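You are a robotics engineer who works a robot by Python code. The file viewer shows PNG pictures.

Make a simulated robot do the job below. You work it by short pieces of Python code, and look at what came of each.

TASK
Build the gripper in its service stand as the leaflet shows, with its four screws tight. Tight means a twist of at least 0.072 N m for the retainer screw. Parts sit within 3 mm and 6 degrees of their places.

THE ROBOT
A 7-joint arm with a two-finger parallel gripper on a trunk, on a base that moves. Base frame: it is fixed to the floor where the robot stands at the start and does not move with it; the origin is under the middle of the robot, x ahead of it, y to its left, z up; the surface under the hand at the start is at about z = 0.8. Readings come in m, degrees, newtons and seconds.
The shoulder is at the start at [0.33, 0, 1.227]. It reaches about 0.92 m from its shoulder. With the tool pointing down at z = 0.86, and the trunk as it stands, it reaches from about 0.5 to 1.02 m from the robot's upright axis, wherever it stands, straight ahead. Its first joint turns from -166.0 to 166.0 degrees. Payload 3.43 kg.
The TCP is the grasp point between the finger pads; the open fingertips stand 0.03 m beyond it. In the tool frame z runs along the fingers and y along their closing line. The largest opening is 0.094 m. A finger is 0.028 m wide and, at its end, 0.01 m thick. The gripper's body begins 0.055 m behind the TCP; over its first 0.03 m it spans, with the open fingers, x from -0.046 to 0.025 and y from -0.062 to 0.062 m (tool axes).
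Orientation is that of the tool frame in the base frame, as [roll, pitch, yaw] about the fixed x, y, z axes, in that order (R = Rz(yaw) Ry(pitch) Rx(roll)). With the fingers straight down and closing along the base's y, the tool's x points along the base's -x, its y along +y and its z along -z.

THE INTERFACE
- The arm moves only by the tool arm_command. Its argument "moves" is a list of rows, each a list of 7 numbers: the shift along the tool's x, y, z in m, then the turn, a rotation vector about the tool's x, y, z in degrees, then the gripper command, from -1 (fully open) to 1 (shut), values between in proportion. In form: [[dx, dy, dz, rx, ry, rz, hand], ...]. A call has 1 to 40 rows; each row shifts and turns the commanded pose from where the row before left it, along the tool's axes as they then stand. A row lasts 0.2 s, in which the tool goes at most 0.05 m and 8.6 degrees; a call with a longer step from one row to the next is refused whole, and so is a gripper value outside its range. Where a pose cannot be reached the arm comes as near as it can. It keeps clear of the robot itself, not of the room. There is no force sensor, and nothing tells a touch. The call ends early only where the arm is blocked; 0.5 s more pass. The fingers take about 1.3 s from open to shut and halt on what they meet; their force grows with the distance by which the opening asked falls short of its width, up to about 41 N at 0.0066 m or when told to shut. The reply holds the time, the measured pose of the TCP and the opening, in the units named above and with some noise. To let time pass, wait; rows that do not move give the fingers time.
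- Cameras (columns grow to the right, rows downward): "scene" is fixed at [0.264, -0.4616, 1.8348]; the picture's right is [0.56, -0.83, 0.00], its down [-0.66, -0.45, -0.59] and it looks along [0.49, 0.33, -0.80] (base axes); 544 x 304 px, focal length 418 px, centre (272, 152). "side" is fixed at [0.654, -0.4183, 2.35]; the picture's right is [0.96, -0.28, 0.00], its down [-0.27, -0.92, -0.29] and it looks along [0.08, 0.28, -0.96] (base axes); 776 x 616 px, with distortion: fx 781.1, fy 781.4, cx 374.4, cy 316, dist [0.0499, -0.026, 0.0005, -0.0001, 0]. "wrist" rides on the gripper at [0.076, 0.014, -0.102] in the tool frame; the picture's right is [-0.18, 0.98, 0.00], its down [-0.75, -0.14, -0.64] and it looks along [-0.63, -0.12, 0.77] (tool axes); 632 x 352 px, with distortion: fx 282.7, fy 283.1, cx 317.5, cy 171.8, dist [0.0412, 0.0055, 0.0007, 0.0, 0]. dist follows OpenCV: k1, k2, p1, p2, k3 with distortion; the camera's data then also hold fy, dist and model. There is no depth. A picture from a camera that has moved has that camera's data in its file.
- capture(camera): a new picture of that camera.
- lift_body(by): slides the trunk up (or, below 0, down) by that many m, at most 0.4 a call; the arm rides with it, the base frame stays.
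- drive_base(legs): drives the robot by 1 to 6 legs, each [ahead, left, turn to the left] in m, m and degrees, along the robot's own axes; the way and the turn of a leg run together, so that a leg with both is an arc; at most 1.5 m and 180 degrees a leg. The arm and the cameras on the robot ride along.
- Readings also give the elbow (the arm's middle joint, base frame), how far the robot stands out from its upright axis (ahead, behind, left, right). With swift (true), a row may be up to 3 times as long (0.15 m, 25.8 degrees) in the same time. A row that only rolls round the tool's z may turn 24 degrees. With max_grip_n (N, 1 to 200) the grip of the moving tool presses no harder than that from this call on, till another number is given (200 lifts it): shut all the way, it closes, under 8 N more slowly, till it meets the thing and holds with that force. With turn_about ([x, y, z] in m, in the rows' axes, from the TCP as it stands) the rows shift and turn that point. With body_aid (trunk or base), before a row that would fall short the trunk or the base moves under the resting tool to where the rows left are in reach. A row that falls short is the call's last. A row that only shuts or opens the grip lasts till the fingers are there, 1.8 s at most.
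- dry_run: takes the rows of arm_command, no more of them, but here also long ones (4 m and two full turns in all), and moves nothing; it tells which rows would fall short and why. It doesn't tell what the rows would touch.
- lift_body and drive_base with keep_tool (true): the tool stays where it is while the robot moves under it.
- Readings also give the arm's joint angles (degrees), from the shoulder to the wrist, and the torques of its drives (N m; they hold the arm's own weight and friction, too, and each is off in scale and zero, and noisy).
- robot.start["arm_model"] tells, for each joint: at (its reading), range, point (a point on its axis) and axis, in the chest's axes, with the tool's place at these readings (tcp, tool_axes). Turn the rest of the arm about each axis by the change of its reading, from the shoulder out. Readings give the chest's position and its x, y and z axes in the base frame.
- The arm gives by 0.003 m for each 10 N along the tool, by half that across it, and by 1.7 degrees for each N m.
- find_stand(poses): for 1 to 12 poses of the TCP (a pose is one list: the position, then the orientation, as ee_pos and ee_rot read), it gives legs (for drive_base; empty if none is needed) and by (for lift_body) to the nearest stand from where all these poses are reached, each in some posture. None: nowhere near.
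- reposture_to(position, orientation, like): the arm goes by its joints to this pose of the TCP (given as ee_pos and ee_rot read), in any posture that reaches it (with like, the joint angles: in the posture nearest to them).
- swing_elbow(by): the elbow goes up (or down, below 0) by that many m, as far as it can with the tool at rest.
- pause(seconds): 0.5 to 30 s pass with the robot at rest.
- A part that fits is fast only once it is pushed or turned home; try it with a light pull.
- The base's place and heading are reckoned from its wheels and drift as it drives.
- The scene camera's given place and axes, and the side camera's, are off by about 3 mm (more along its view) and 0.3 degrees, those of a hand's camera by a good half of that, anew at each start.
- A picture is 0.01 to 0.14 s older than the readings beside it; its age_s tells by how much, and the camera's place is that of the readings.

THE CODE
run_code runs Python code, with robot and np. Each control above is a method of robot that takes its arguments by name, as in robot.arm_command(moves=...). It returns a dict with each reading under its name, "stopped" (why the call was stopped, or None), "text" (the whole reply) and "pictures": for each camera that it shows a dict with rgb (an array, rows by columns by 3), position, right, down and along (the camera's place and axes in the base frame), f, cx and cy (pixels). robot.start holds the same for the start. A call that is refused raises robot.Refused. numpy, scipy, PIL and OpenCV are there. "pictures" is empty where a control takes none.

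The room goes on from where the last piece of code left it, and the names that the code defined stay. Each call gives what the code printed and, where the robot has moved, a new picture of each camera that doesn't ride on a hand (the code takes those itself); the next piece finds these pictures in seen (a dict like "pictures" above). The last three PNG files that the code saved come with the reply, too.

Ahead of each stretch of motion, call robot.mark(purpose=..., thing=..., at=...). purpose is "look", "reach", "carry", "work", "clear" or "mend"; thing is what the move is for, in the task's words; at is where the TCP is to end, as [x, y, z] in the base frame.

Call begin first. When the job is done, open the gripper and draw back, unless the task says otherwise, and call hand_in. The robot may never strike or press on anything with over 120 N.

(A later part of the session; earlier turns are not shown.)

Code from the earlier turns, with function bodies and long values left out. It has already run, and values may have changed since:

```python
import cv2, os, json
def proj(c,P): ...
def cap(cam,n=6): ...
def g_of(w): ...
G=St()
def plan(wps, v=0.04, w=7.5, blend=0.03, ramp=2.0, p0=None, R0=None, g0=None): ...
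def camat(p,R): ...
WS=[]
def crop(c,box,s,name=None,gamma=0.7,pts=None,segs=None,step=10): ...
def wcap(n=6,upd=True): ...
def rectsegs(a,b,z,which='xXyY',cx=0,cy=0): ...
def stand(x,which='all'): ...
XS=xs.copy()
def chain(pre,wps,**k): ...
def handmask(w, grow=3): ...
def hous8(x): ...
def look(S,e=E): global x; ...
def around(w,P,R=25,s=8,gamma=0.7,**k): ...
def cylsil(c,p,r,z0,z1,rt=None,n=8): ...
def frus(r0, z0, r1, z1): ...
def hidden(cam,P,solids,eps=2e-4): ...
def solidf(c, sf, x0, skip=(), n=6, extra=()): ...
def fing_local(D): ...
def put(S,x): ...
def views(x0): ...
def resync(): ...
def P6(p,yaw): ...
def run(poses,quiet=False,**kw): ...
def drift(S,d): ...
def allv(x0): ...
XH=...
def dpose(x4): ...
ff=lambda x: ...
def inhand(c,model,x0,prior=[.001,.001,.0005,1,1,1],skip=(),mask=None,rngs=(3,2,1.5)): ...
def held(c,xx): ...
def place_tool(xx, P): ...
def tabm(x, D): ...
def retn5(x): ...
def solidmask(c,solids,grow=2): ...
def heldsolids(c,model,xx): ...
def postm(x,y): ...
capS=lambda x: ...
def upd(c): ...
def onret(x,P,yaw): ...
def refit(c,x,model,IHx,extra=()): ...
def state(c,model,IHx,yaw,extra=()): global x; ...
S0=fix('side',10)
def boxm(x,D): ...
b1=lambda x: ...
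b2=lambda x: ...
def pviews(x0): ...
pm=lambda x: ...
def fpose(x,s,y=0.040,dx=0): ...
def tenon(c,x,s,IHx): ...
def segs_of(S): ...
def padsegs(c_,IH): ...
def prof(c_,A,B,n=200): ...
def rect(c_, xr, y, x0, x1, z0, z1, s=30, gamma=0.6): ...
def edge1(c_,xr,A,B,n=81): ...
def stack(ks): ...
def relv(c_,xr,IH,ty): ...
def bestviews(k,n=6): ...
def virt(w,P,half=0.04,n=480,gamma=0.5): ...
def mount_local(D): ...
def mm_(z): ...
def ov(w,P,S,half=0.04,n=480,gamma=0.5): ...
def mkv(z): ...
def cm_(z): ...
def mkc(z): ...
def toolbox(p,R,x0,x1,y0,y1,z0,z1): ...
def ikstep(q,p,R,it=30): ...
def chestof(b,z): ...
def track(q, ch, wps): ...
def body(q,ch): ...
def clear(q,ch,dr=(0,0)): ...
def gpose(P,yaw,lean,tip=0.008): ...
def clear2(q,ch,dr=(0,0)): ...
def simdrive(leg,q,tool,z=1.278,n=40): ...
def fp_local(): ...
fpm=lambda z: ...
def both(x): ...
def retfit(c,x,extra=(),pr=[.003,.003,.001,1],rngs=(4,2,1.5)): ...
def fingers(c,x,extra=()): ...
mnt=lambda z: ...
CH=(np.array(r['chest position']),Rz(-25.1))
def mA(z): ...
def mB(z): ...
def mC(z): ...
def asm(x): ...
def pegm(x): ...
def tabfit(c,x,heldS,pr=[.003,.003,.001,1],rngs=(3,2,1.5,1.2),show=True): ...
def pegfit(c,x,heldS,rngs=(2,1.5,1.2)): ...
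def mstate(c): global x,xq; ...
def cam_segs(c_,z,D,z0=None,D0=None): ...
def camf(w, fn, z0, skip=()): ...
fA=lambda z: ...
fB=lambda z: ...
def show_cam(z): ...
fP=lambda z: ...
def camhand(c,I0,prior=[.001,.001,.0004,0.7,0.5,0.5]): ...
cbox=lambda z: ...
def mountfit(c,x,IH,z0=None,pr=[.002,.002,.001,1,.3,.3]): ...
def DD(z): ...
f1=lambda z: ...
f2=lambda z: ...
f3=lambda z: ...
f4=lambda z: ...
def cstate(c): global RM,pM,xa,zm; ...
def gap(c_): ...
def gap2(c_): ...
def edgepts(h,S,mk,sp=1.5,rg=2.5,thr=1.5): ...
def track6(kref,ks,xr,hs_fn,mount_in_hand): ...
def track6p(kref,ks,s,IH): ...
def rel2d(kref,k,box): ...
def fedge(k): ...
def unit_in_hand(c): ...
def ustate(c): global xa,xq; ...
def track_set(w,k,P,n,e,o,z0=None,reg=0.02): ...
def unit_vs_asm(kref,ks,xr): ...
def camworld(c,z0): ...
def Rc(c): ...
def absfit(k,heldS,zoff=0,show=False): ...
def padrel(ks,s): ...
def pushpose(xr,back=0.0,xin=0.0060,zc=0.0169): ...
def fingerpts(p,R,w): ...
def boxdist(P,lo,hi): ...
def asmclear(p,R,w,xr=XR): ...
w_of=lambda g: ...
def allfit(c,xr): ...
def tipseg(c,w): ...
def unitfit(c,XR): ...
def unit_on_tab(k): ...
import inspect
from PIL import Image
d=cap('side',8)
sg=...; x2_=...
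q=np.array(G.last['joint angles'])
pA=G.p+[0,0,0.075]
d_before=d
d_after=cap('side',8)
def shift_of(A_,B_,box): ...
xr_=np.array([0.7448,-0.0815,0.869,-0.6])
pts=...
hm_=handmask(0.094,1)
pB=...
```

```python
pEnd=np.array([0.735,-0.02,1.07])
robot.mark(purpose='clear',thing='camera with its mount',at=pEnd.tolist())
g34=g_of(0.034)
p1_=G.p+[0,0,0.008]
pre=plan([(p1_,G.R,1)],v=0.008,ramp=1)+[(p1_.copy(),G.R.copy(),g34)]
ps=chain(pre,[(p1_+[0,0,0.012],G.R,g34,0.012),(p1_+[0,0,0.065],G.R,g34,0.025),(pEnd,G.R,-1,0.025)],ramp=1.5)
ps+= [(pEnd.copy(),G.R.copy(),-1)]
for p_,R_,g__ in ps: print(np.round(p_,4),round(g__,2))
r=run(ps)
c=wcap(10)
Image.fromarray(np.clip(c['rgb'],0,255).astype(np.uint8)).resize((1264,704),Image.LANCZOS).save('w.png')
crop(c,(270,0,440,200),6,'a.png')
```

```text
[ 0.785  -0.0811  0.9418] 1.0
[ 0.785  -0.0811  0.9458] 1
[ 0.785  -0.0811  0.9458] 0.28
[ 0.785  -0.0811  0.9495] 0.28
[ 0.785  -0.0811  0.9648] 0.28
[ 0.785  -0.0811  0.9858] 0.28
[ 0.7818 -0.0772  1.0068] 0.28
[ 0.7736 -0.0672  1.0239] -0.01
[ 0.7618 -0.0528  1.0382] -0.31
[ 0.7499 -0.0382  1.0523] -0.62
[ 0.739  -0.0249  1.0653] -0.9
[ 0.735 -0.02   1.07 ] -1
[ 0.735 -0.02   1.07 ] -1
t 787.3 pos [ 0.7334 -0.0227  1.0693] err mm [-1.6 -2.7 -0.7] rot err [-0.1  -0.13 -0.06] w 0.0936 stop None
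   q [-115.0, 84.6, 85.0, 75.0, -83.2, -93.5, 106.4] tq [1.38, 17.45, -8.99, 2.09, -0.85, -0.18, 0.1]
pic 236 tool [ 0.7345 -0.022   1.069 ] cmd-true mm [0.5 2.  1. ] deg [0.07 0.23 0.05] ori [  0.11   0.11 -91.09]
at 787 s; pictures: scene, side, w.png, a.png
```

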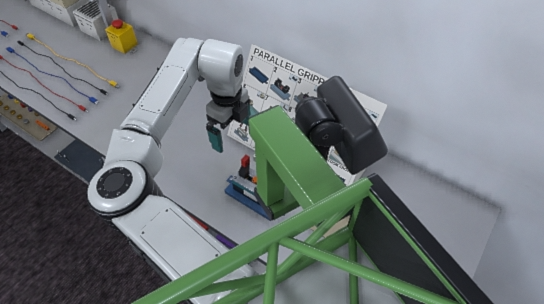

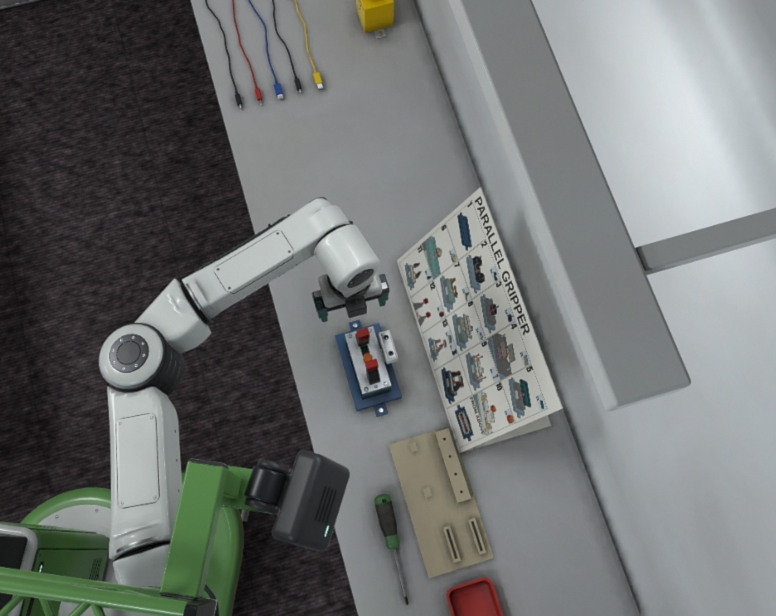

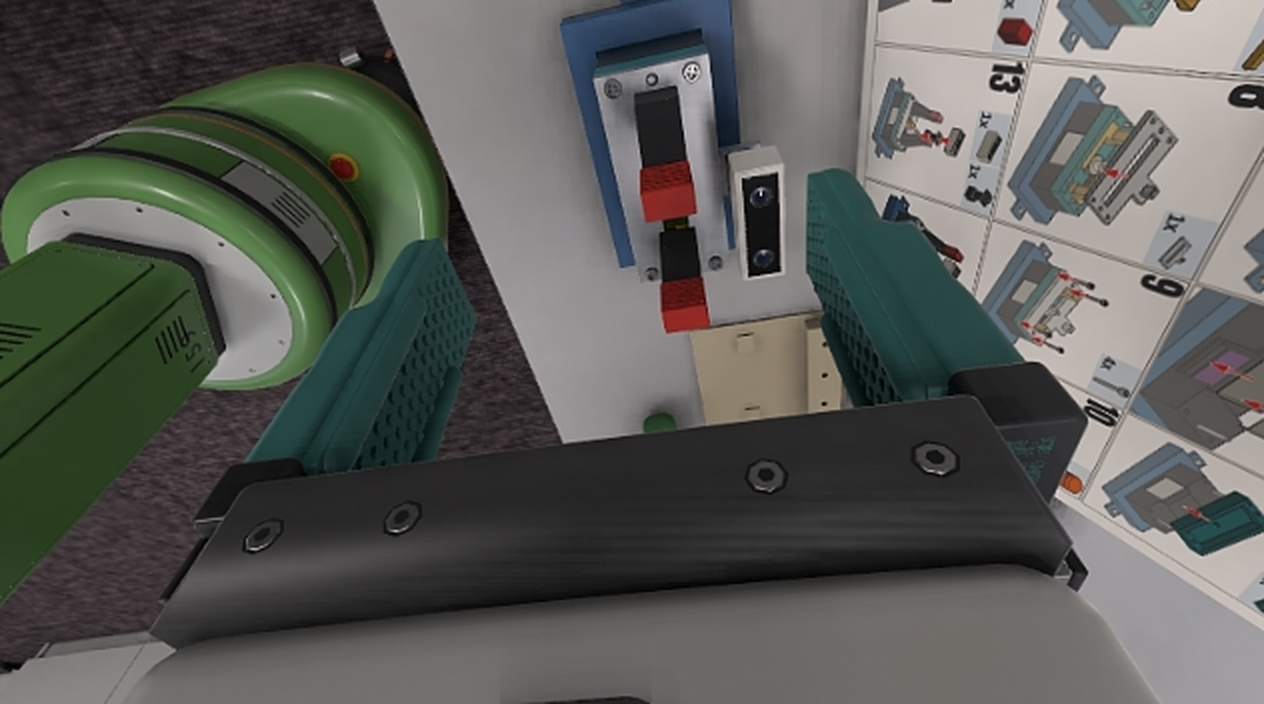

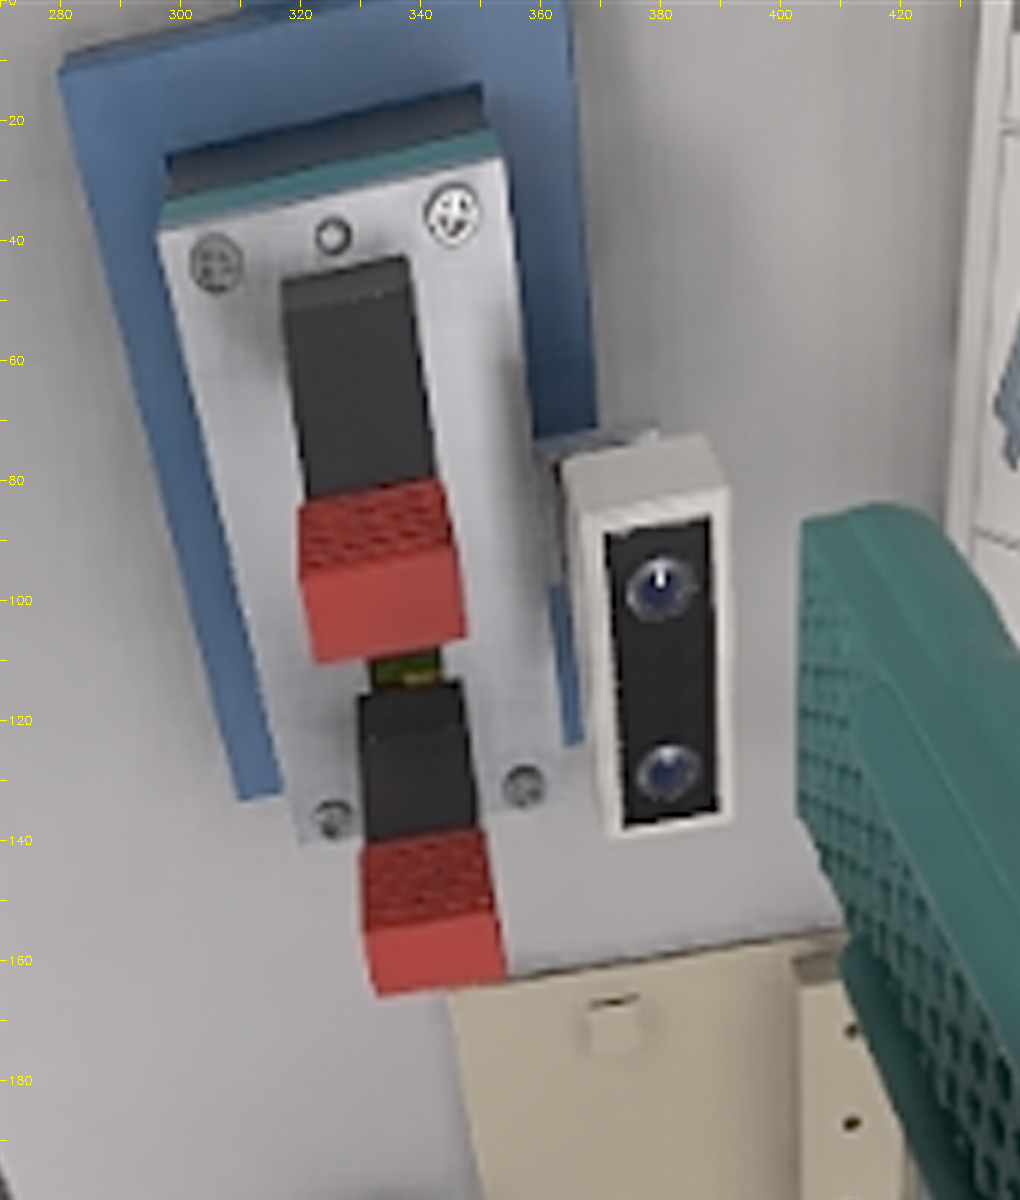

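```python
c=WS[-1]
x2_,zc_,sg=allfit(c,np.array([0.7448,-0.0815,0.869,-0.6]))
print('ret',np.round(x2_,4),'cam',np.round(zc_,4))
try: print(fingers(c,x2_))
except Exception as e: print('fingers',e)
# stand
sg2=stand(np.r_[x2_[0],x2_[1],0.8172,0.0,XS[4:9]])
crop(c,(270,0,420,180),7,'a.png',segs=list(sg)+list(rectsegs(1e-4,1e-4,0)) )
dn=cap('side',8)
A0=np.asarray(S0['rgb'] if isinstance(S0,dict) else S0)
print(A0.shape)
s0_=robot.start['pictures']['side']['rgb']
Image.fromarray(np.hstack([s0_,np.clip(dn['rgb'],0,255).astype(np.uint8)])).save('b.png')
crop(dn,(325,310,425,425),9,'c.png')
```

```text
fit [ 0.7436 -0.082   0.8681 -0.4633] 
  sd [0.     0.0001 0.0002 0.0445] n [186, 339] med [0.12, 0.25]
fit [ 0.7438 -0.0819  0.8684 -0.3746] 
  sd [0.     0.0001 0.0002 0.0589] n [223] med [0.09]
fit [ 0.7846 -0.0827  0.9106 -0.8947  0.1767  0.3524] 
  sd [0.0001 0.0001 0.0002 0.1432 0.2076 0.1806] n [177] med [0.16]
camera in ret [40.86 -0.52 42.2 ] -0.52
ret [ 0.7438 -0.0819  0.8684 -0.3746] cam [ 0.7846 -0.0827  0.9106 -0.8947  0.1767  0.3524]
finger 1 base [ 0.8 40.2  1.1] pad top [ 0.9 30.6 87.2] [-0.3  0.4  0.1]
finger -1 base [ -0.2 -39.1   1.1] pad top [ -0.3 -30.2  87.2] [179.3  -0.1   0.1]
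[[[ 0.7556 -0.0526  0.8695]
  [ 0.7556 -0.049   0.8695]]

 [[ 0.7556 -0.049   0.8695]
  [ 0.7557 -0.0453  0.8695]]

 [[ 0.7557 -0.0453  0.8695]
  [ 0.7557 -0.0417  0.8695]]

 ...

 [[ 0.7538 -0.1191  0.9435]
  [ 0.7538 -0.1191  0.9475]]

 [[ 0.7538 -0.1191  0.9475]
  [ 0.7538 -0.1191  0.9516]]

 [[ 0.7538 -0.1191  0.9516]
  [ 0.7538 -0.1191  0.9556]]]
(616, 776, 3)
at 787 s; pictures: a.png, b.png, c.png
```

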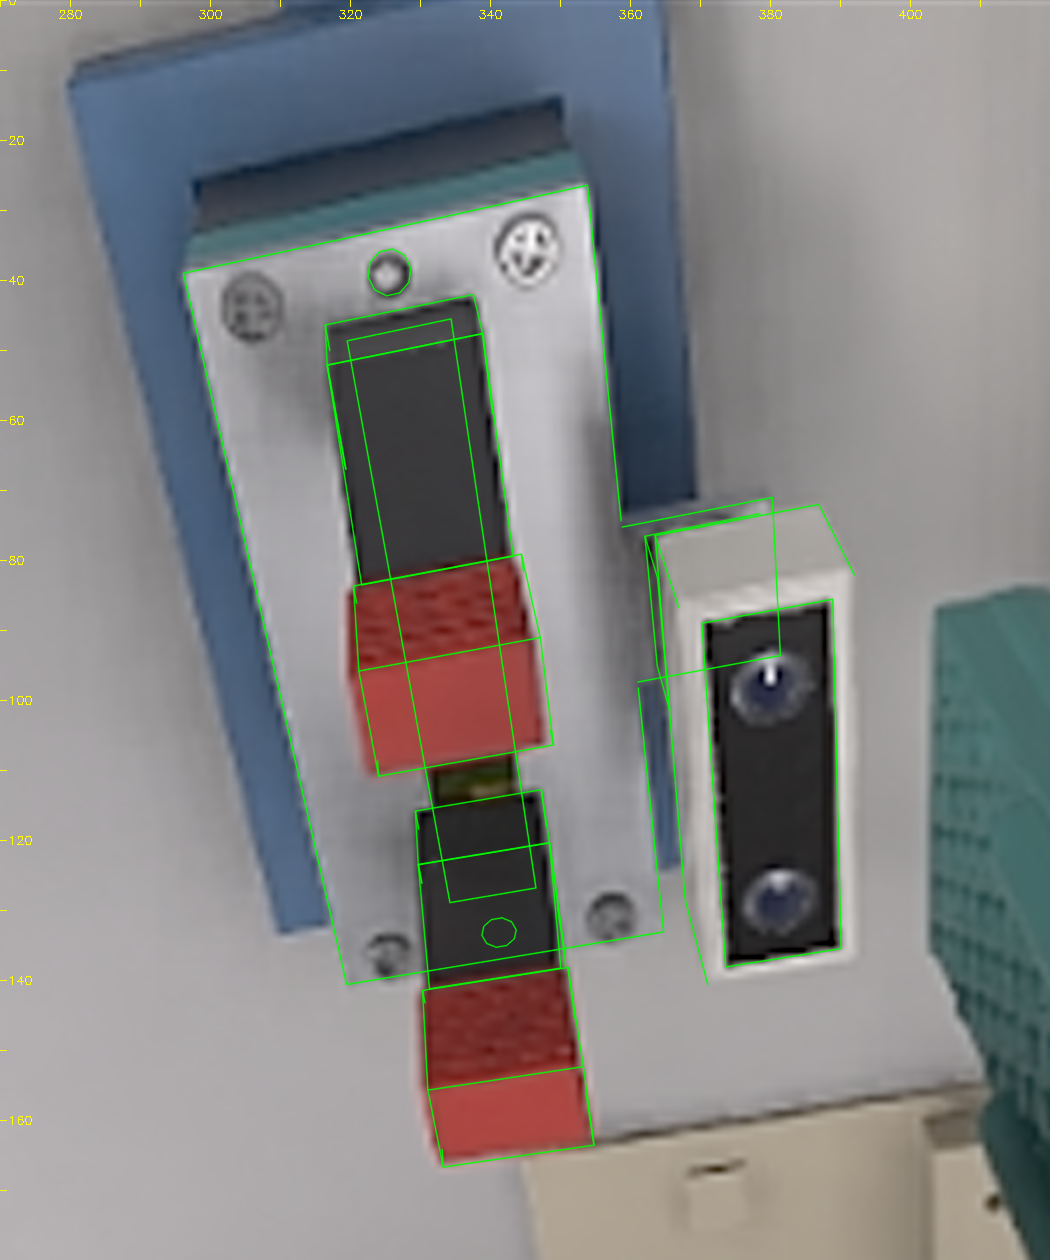

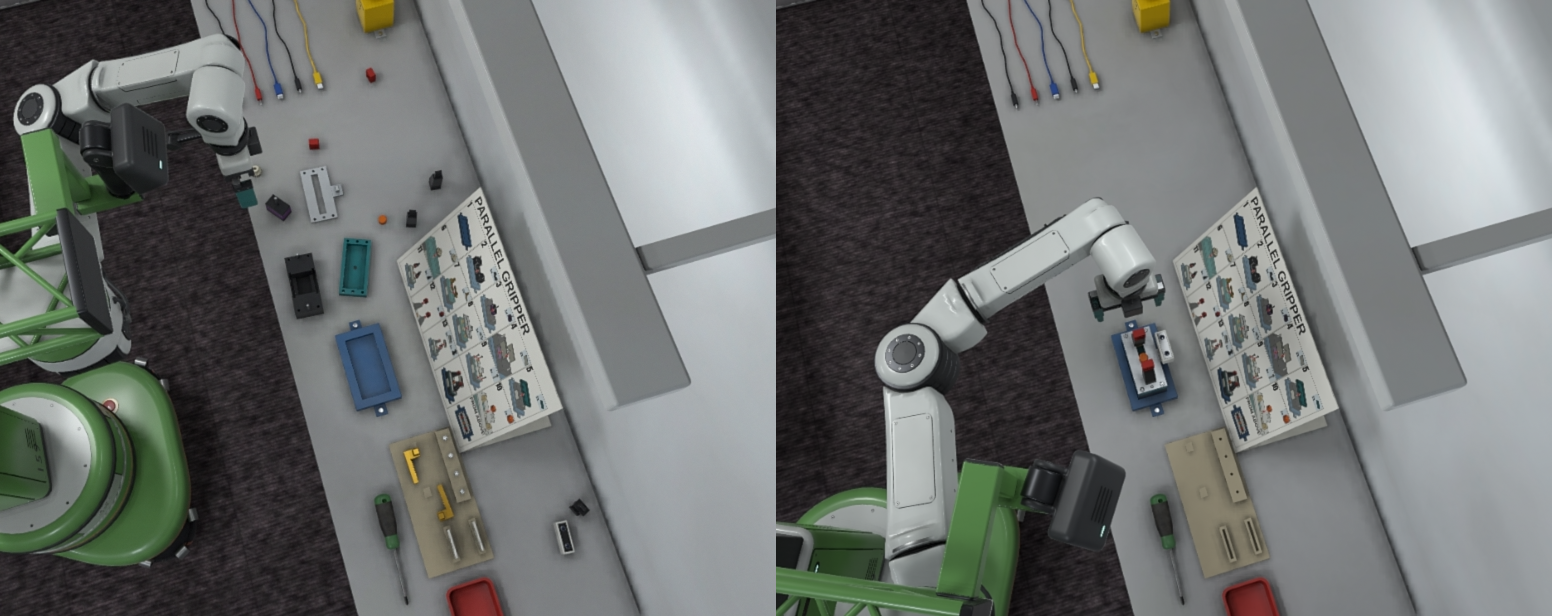

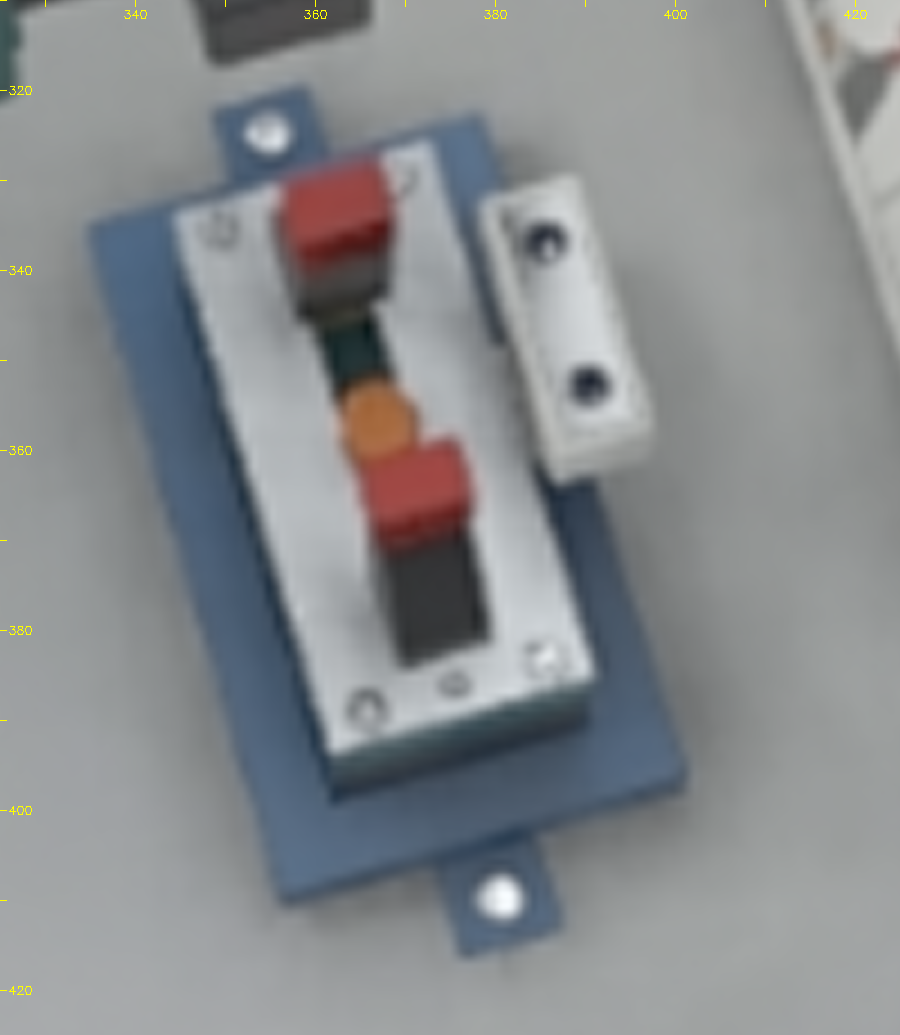

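Request:
hand_in()

```text
Handed in.
```

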